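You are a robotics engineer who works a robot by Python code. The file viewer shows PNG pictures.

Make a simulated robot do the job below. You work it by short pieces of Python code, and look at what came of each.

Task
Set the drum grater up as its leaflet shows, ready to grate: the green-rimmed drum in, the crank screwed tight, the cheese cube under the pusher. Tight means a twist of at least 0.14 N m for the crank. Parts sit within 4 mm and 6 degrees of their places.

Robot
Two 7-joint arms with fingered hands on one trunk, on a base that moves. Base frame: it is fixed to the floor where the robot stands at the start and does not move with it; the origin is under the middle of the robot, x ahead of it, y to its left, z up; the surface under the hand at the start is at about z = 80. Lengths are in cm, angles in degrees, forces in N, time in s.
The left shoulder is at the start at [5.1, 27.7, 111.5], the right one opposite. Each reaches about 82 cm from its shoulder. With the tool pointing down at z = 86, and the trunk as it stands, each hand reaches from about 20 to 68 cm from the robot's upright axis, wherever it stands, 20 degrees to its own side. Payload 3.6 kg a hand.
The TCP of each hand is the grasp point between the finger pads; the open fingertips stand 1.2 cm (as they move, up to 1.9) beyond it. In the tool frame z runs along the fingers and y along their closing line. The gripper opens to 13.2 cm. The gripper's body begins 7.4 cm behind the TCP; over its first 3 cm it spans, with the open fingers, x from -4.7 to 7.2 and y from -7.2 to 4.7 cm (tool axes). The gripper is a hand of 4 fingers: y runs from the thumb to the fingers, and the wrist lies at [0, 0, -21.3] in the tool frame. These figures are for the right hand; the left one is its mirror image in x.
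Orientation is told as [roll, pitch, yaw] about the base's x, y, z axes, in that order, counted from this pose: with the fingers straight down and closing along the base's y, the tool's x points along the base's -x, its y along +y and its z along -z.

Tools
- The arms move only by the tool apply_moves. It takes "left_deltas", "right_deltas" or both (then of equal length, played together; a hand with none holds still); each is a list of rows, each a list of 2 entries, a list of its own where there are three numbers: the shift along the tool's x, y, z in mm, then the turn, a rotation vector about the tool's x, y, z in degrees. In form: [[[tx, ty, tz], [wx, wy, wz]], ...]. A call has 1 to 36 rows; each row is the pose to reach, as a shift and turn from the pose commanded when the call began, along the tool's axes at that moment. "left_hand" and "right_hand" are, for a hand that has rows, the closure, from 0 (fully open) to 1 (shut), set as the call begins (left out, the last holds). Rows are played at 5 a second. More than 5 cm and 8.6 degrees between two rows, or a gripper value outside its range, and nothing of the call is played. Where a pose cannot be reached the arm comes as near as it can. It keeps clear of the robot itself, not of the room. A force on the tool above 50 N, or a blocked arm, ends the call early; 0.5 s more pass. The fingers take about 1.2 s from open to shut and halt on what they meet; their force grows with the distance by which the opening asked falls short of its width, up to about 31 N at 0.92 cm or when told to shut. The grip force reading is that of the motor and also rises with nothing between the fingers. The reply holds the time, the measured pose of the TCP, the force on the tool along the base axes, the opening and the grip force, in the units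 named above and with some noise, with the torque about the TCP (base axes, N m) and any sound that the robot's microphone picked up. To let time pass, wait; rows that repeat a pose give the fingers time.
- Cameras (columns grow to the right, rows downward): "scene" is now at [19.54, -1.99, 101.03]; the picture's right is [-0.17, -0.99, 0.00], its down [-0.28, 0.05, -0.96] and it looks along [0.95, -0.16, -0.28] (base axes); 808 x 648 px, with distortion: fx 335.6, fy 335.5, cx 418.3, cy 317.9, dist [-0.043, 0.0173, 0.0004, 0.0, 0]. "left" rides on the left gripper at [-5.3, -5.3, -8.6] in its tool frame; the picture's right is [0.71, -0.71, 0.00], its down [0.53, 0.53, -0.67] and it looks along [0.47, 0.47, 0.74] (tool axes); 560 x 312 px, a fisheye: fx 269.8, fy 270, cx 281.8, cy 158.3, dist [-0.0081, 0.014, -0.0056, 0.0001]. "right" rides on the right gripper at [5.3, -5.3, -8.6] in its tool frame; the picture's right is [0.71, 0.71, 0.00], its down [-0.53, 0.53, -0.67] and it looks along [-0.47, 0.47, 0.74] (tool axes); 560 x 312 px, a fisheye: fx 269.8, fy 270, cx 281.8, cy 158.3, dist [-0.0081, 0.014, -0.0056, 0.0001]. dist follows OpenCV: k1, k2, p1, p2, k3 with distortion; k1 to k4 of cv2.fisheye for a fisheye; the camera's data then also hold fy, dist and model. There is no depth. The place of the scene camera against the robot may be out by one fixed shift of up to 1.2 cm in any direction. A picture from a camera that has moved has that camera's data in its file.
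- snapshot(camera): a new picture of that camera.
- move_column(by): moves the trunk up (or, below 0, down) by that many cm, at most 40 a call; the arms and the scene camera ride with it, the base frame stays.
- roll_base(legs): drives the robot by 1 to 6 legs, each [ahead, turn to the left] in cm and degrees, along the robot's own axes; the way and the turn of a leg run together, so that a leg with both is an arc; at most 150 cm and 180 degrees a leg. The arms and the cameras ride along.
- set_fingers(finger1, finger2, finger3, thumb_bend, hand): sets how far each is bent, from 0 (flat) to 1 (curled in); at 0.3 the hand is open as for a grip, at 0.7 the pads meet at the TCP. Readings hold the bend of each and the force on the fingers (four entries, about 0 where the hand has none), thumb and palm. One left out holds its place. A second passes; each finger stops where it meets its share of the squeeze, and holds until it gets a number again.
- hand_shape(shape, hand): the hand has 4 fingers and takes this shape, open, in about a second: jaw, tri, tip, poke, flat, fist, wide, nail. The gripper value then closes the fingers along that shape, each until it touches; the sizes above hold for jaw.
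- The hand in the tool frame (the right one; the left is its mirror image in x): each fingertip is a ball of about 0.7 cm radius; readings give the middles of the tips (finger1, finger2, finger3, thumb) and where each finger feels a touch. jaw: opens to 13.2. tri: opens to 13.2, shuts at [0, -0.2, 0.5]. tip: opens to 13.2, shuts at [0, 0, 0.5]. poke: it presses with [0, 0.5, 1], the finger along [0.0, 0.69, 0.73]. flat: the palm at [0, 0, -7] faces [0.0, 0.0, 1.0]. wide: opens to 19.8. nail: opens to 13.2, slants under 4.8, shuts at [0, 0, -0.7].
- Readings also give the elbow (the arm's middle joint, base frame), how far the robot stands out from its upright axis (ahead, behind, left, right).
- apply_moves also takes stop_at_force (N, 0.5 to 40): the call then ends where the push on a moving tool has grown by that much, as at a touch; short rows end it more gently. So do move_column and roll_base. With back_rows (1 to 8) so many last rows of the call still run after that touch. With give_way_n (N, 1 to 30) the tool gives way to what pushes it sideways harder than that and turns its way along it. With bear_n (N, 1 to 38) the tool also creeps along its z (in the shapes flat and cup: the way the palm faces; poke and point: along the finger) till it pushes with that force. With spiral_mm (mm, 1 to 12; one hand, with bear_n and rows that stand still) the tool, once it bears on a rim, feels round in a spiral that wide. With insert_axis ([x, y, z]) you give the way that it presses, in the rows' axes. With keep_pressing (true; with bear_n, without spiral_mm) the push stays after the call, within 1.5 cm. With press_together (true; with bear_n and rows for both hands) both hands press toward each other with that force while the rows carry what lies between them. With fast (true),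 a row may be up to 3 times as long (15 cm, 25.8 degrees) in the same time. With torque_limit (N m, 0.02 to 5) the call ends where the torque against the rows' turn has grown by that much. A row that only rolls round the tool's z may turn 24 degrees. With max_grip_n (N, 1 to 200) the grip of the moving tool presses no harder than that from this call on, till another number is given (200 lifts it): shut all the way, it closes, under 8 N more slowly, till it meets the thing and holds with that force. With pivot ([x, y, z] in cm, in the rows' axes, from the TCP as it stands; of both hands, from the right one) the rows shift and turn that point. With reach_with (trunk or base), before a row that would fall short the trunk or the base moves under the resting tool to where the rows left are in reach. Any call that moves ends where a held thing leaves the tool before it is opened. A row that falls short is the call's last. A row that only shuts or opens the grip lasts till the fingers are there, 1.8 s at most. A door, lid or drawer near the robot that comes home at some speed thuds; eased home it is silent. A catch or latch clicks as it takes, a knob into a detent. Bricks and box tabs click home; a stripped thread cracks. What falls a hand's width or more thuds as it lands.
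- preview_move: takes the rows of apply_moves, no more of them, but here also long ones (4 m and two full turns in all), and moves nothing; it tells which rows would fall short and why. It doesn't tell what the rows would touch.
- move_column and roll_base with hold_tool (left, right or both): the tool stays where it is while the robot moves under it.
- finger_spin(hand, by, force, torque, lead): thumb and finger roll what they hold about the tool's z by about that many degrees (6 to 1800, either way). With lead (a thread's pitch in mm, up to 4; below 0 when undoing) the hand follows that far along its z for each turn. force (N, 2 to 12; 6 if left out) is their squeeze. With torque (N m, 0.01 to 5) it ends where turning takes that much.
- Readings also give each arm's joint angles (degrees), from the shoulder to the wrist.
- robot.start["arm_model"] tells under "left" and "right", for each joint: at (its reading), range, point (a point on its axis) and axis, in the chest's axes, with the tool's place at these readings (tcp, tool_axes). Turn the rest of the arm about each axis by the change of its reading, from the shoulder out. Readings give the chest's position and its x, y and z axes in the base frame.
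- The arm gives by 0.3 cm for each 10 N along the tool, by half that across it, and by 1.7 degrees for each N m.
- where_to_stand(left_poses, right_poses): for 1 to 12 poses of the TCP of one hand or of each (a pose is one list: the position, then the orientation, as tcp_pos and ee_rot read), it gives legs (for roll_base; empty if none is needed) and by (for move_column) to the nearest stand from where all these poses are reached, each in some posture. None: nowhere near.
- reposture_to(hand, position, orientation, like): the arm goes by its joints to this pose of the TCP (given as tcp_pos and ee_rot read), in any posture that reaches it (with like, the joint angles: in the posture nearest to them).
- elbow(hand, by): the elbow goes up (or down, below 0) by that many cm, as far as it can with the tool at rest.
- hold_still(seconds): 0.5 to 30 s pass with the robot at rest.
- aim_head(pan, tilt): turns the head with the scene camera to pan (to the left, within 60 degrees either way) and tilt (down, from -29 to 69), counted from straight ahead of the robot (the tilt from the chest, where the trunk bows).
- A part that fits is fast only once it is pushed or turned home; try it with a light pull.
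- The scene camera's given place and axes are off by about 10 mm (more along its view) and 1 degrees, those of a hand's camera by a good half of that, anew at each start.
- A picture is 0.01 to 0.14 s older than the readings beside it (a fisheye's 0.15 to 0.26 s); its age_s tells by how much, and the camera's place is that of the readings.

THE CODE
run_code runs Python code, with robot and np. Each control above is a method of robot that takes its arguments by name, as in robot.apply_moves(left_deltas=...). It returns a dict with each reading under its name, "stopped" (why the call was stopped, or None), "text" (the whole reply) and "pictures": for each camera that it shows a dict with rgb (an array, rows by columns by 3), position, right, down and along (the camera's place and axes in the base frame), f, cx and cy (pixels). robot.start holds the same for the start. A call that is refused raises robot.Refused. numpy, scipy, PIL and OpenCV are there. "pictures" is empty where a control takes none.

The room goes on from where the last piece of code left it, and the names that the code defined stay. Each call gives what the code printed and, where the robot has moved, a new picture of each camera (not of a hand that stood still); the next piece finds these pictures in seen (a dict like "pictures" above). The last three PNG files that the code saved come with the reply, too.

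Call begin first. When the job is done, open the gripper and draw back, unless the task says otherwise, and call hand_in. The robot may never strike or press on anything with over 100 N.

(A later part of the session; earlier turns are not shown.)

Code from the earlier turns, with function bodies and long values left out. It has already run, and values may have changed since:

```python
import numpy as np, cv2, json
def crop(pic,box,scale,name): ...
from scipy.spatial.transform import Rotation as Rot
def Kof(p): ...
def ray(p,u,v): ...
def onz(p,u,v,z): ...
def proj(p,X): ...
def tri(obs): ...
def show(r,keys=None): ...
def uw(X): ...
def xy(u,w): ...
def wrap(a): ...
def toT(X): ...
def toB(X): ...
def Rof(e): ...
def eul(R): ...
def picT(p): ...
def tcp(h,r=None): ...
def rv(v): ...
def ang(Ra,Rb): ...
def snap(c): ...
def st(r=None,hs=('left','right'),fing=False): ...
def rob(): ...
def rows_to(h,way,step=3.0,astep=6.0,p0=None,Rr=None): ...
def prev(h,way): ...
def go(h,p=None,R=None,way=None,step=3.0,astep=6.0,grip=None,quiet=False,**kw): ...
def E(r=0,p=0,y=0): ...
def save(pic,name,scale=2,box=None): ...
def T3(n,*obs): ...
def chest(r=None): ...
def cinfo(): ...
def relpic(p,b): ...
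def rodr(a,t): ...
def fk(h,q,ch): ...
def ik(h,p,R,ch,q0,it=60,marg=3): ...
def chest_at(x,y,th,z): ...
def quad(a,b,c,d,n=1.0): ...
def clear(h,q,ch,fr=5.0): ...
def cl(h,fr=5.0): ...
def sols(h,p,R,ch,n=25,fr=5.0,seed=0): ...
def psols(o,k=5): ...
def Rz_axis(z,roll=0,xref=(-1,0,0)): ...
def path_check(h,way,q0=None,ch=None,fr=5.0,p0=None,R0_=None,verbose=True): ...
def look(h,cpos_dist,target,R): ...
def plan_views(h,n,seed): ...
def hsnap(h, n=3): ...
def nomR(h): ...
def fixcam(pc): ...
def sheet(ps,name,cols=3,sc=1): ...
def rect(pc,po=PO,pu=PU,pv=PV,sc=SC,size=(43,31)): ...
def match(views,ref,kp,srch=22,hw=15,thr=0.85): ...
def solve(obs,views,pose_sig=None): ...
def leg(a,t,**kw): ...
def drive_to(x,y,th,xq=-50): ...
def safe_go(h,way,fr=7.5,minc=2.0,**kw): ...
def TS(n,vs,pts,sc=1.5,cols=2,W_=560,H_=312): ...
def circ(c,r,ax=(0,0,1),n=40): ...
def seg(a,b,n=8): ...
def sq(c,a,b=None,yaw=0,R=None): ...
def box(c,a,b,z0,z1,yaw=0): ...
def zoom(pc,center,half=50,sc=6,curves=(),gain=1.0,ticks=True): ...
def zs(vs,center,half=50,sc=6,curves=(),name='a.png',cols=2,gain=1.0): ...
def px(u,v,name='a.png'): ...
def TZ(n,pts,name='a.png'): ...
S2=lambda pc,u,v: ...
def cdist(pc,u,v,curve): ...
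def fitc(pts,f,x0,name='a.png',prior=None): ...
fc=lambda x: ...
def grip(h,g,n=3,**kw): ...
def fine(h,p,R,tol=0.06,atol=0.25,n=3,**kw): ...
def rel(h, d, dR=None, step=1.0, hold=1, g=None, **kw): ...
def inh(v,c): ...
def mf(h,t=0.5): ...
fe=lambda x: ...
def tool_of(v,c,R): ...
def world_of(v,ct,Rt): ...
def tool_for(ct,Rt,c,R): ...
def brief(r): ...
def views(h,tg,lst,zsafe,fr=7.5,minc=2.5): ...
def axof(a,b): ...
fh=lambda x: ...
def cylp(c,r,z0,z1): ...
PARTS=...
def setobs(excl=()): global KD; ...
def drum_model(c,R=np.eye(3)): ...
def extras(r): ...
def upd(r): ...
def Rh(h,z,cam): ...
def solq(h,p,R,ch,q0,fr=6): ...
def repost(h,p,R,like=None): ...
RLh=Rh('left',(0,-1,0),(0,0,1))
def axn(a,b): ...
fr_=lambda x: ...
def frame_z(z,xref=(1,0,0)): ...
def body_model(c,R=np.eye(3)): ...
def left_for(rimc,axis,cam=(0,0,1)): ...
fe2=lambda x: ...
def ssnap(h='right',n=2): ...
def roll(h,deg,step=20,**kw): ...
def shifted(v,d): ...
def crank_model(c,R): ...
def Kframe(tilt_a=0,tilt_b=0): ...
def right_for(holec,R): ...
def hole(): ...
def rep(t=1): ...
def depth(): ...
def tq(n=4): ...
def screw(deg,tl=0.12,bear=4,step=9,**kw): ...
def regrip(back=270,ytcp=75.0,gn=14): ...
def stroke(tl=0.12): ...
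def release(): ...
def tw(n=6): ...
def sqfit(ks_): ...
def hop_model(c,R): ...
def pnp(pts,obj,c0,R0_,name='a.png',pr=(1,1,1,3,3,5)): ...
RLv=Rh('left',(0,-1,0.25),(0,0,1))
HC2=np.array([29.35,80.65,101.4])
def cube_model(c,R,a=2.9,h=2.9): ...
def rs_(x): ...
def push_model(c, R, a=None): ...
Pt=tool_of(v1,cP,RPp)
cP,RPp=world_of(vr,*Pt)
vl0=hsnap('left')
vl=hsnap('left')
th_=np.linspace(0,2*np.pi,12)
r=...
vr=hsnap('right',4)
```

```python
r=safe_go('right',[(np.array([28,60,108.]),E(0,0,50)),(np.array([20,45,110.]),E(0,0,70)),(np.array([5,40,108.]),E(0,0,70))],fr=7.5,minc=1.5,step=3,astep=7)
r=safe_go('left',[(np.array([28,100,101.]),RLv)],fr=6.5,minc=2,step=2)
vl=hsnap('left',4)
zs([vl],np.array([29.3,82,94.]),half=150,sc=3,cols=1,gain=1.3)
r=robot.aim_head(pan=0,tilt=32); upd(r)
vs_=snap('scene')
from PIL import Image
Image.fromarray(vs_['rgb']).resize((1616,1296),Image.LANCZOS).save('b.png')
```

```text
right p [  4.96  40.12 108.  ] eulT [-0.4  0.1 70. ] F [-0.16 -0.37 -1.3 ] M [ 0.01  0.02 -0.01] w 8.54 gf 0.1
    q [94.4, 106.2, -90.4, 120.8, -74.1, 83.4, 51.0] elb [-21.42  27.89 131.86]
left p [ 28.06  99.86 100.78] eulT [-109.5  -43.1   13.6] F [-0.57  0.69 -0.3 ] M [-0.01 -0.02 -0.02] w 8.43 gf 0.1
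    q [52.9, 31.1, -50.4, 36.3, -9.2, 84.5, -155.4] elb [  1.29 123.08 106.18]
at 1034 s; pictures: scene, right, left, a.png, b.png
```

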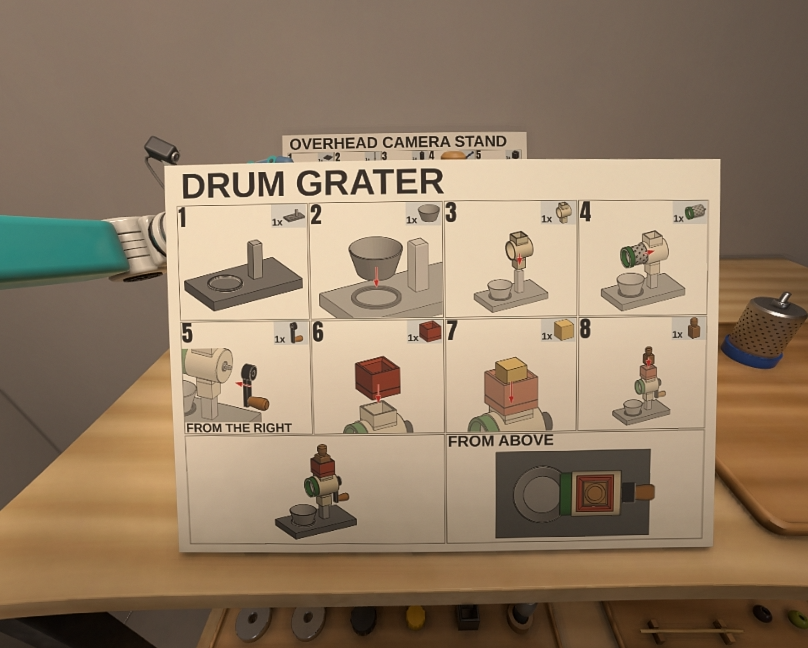

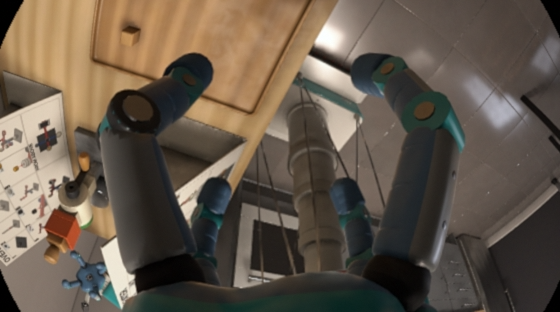

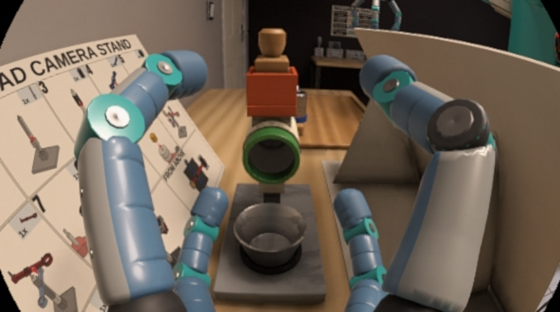

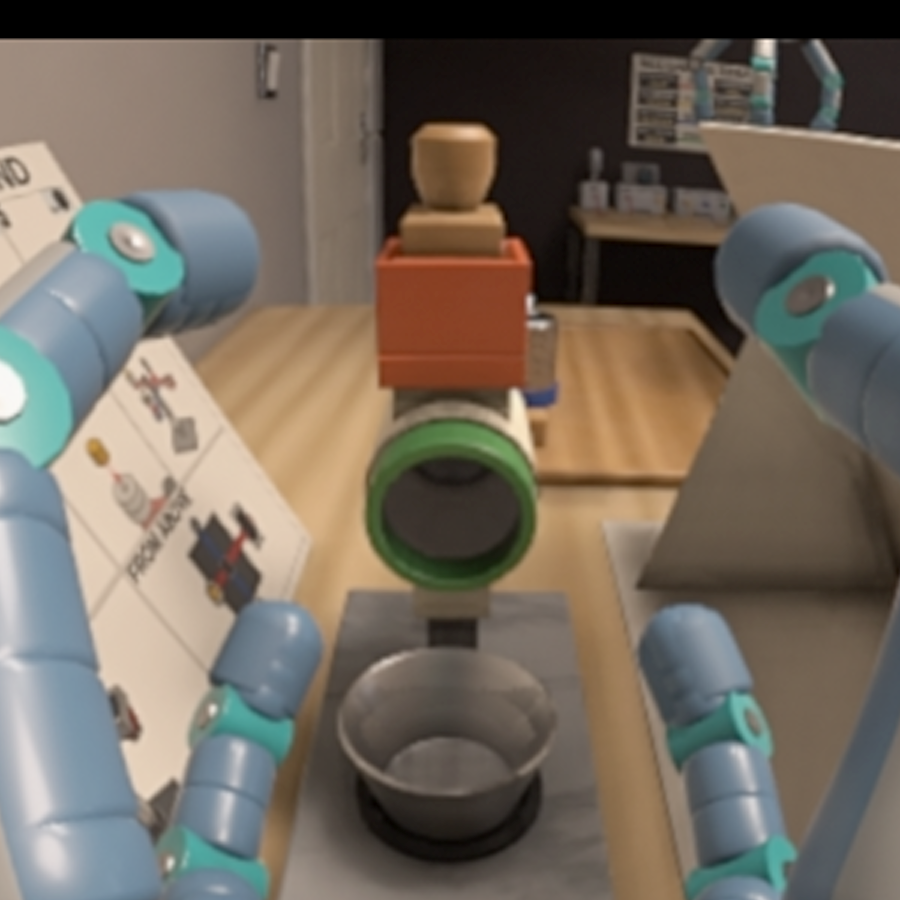

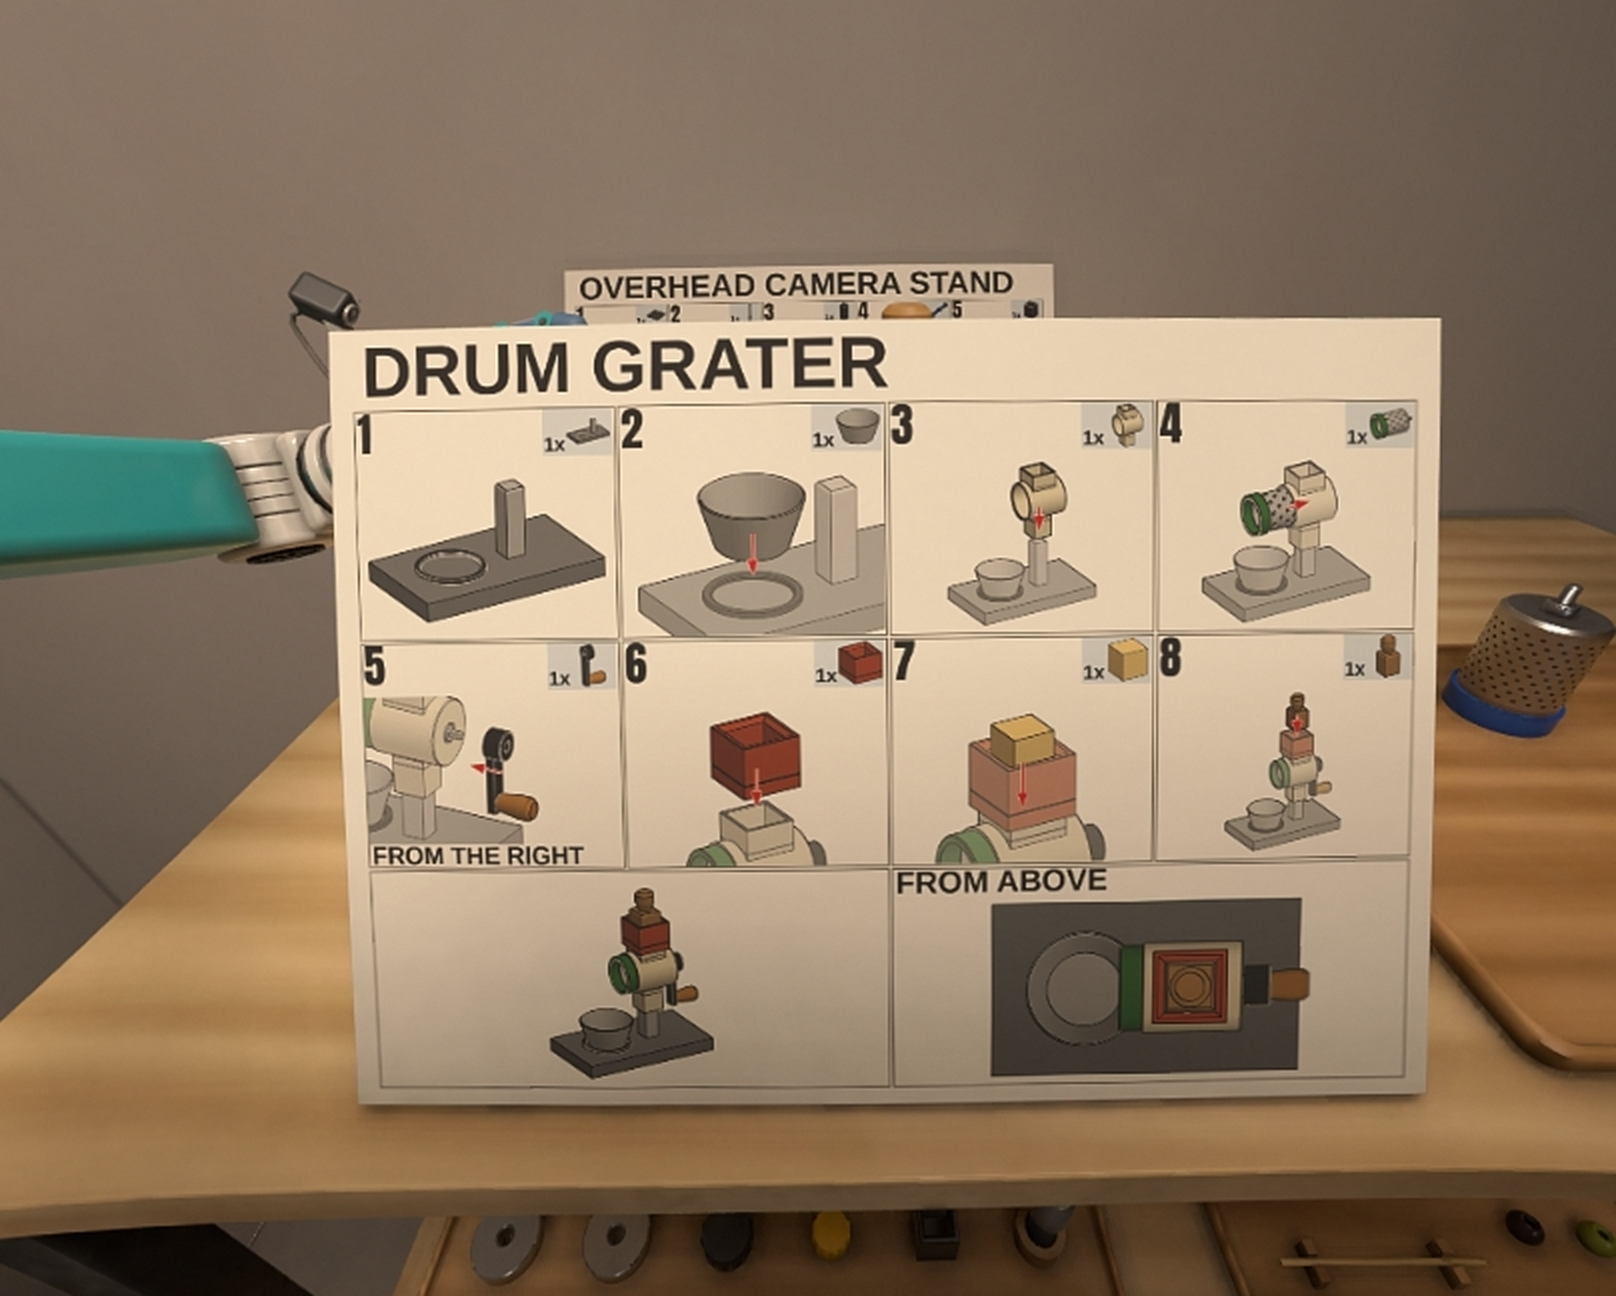

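```python
wy=[(np.array([27,103,106.]),RLv),(np.array([25,108,114.]),RLv)]
print(path_check('left',wy,fr=6.5))
r=safe_go('left',wy,fr=6.5,minc=2.5,step=2)
r=grip('left',0.0,n=4); r=grip('right',0.0,n=4)
r=upd(robot.hold_still(seconds=3))
st()
print(cl('left',8),cl('right',8))
vl=hsnap('left',4); vr=hsnap('right',4)
zs([vl,vr],np.array([29.3,81,95.]),half=100,sc=4,cols=2,gain=1.3)
```

```text
path err 0.0 {'up': 18.6, 'fore': 12.6, 'hand': 9.0, 'cam': 11.0, 'fing': 3.9} q [  50.   55.  -45.   66.   -4.   75. -142.]
(0.0028058520215038228, {'up': 18.6, 'fore': 12.6, 'hand': 9.0, 'cam': 11.0, 'fing': 3.9}, array([  49.92,   54.53,  -44.68,   66.06,   -3.55,   75.36, -142.07]))
left p [ 24.82 108.07 114.24] eulT [-109.5  -43.6   13.5] F [-0.31 -0.19  1.2 ] M [-0.01 -0.01  0.01] w 8.43 gf 0.0
    q [49.6, 55.2, -44.3, 67.4, -3.5, 74.9, -142.0] elb [ -3.57 134.25 111.49]
left p [ 24.86 108.1  114.23] eulT [-109.6  -43.5   13.6] F [0.51 0.65 0.  ] M [-0.02 -0.02 -0.01] w 13.19 gf 0.0
    q [49.6, 55.1, -44.3, 67.3, -3.5, 75.0, -142.1] elb [ -3.57 134.25 111.49]
right p [  4.79  40.07 107.9 ] eulT [-0.2  0.1 70.2] F [ 0.31 -1.02  0.2 ] M [0.02 0.04 0.  ] w 13.15 gf 0.1
    q [94.4, 106.2, -90.4, 120.7, -74.0, 83.6, 50.8] elb [-21.42  27.89 131.86]
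{'up': 20.7, 'fore': 21.3, 'hand': 11.7, 'cam': 18.4, 'fing': 3.3} {'up': 36.9, 'fore': 28.2, 'hand': 21.7, 'cam': 28.6, 'fing': 15.0}
at 1046 s; pictures: scene, right, left, a.png
```

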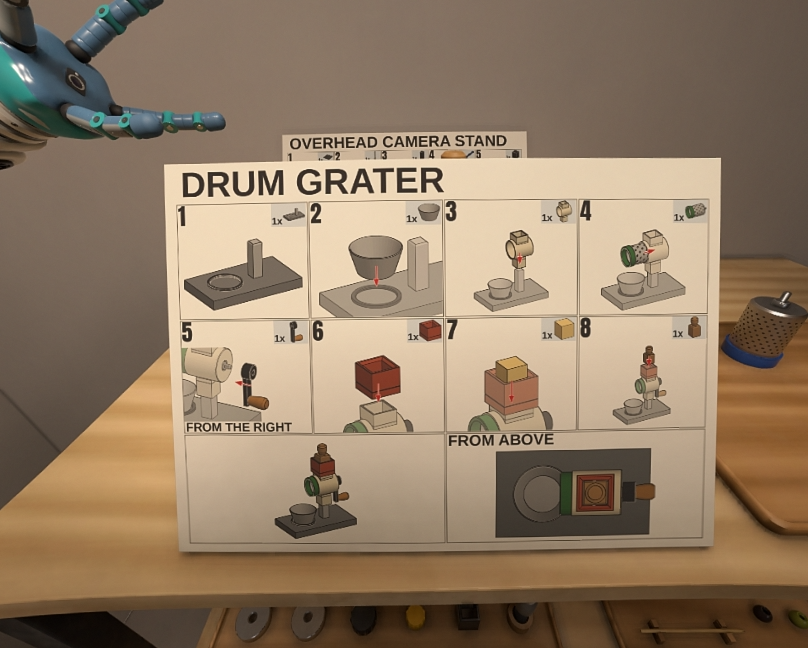

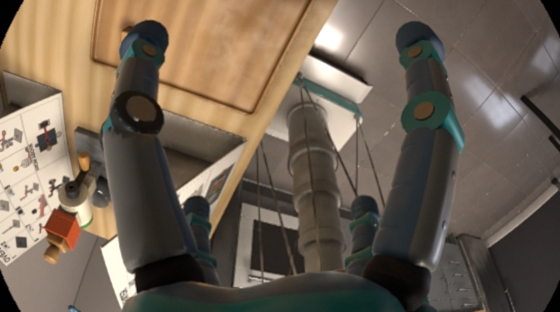

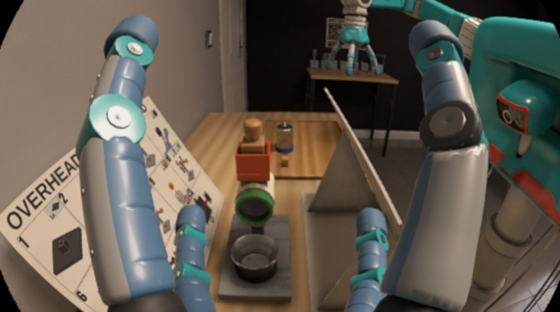

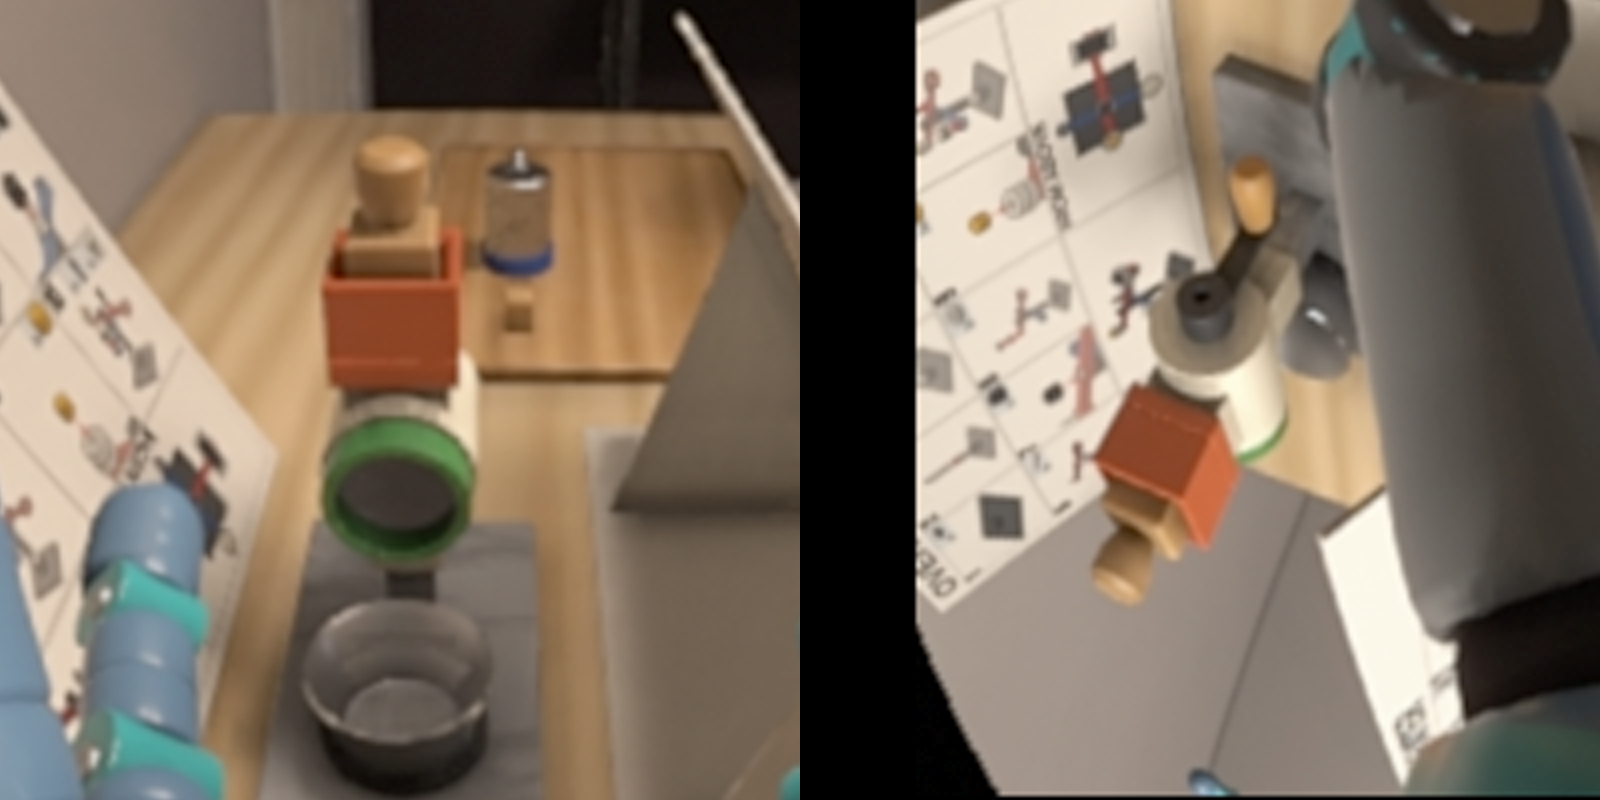

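Request:
hand_in()

```text
Handed in.
```

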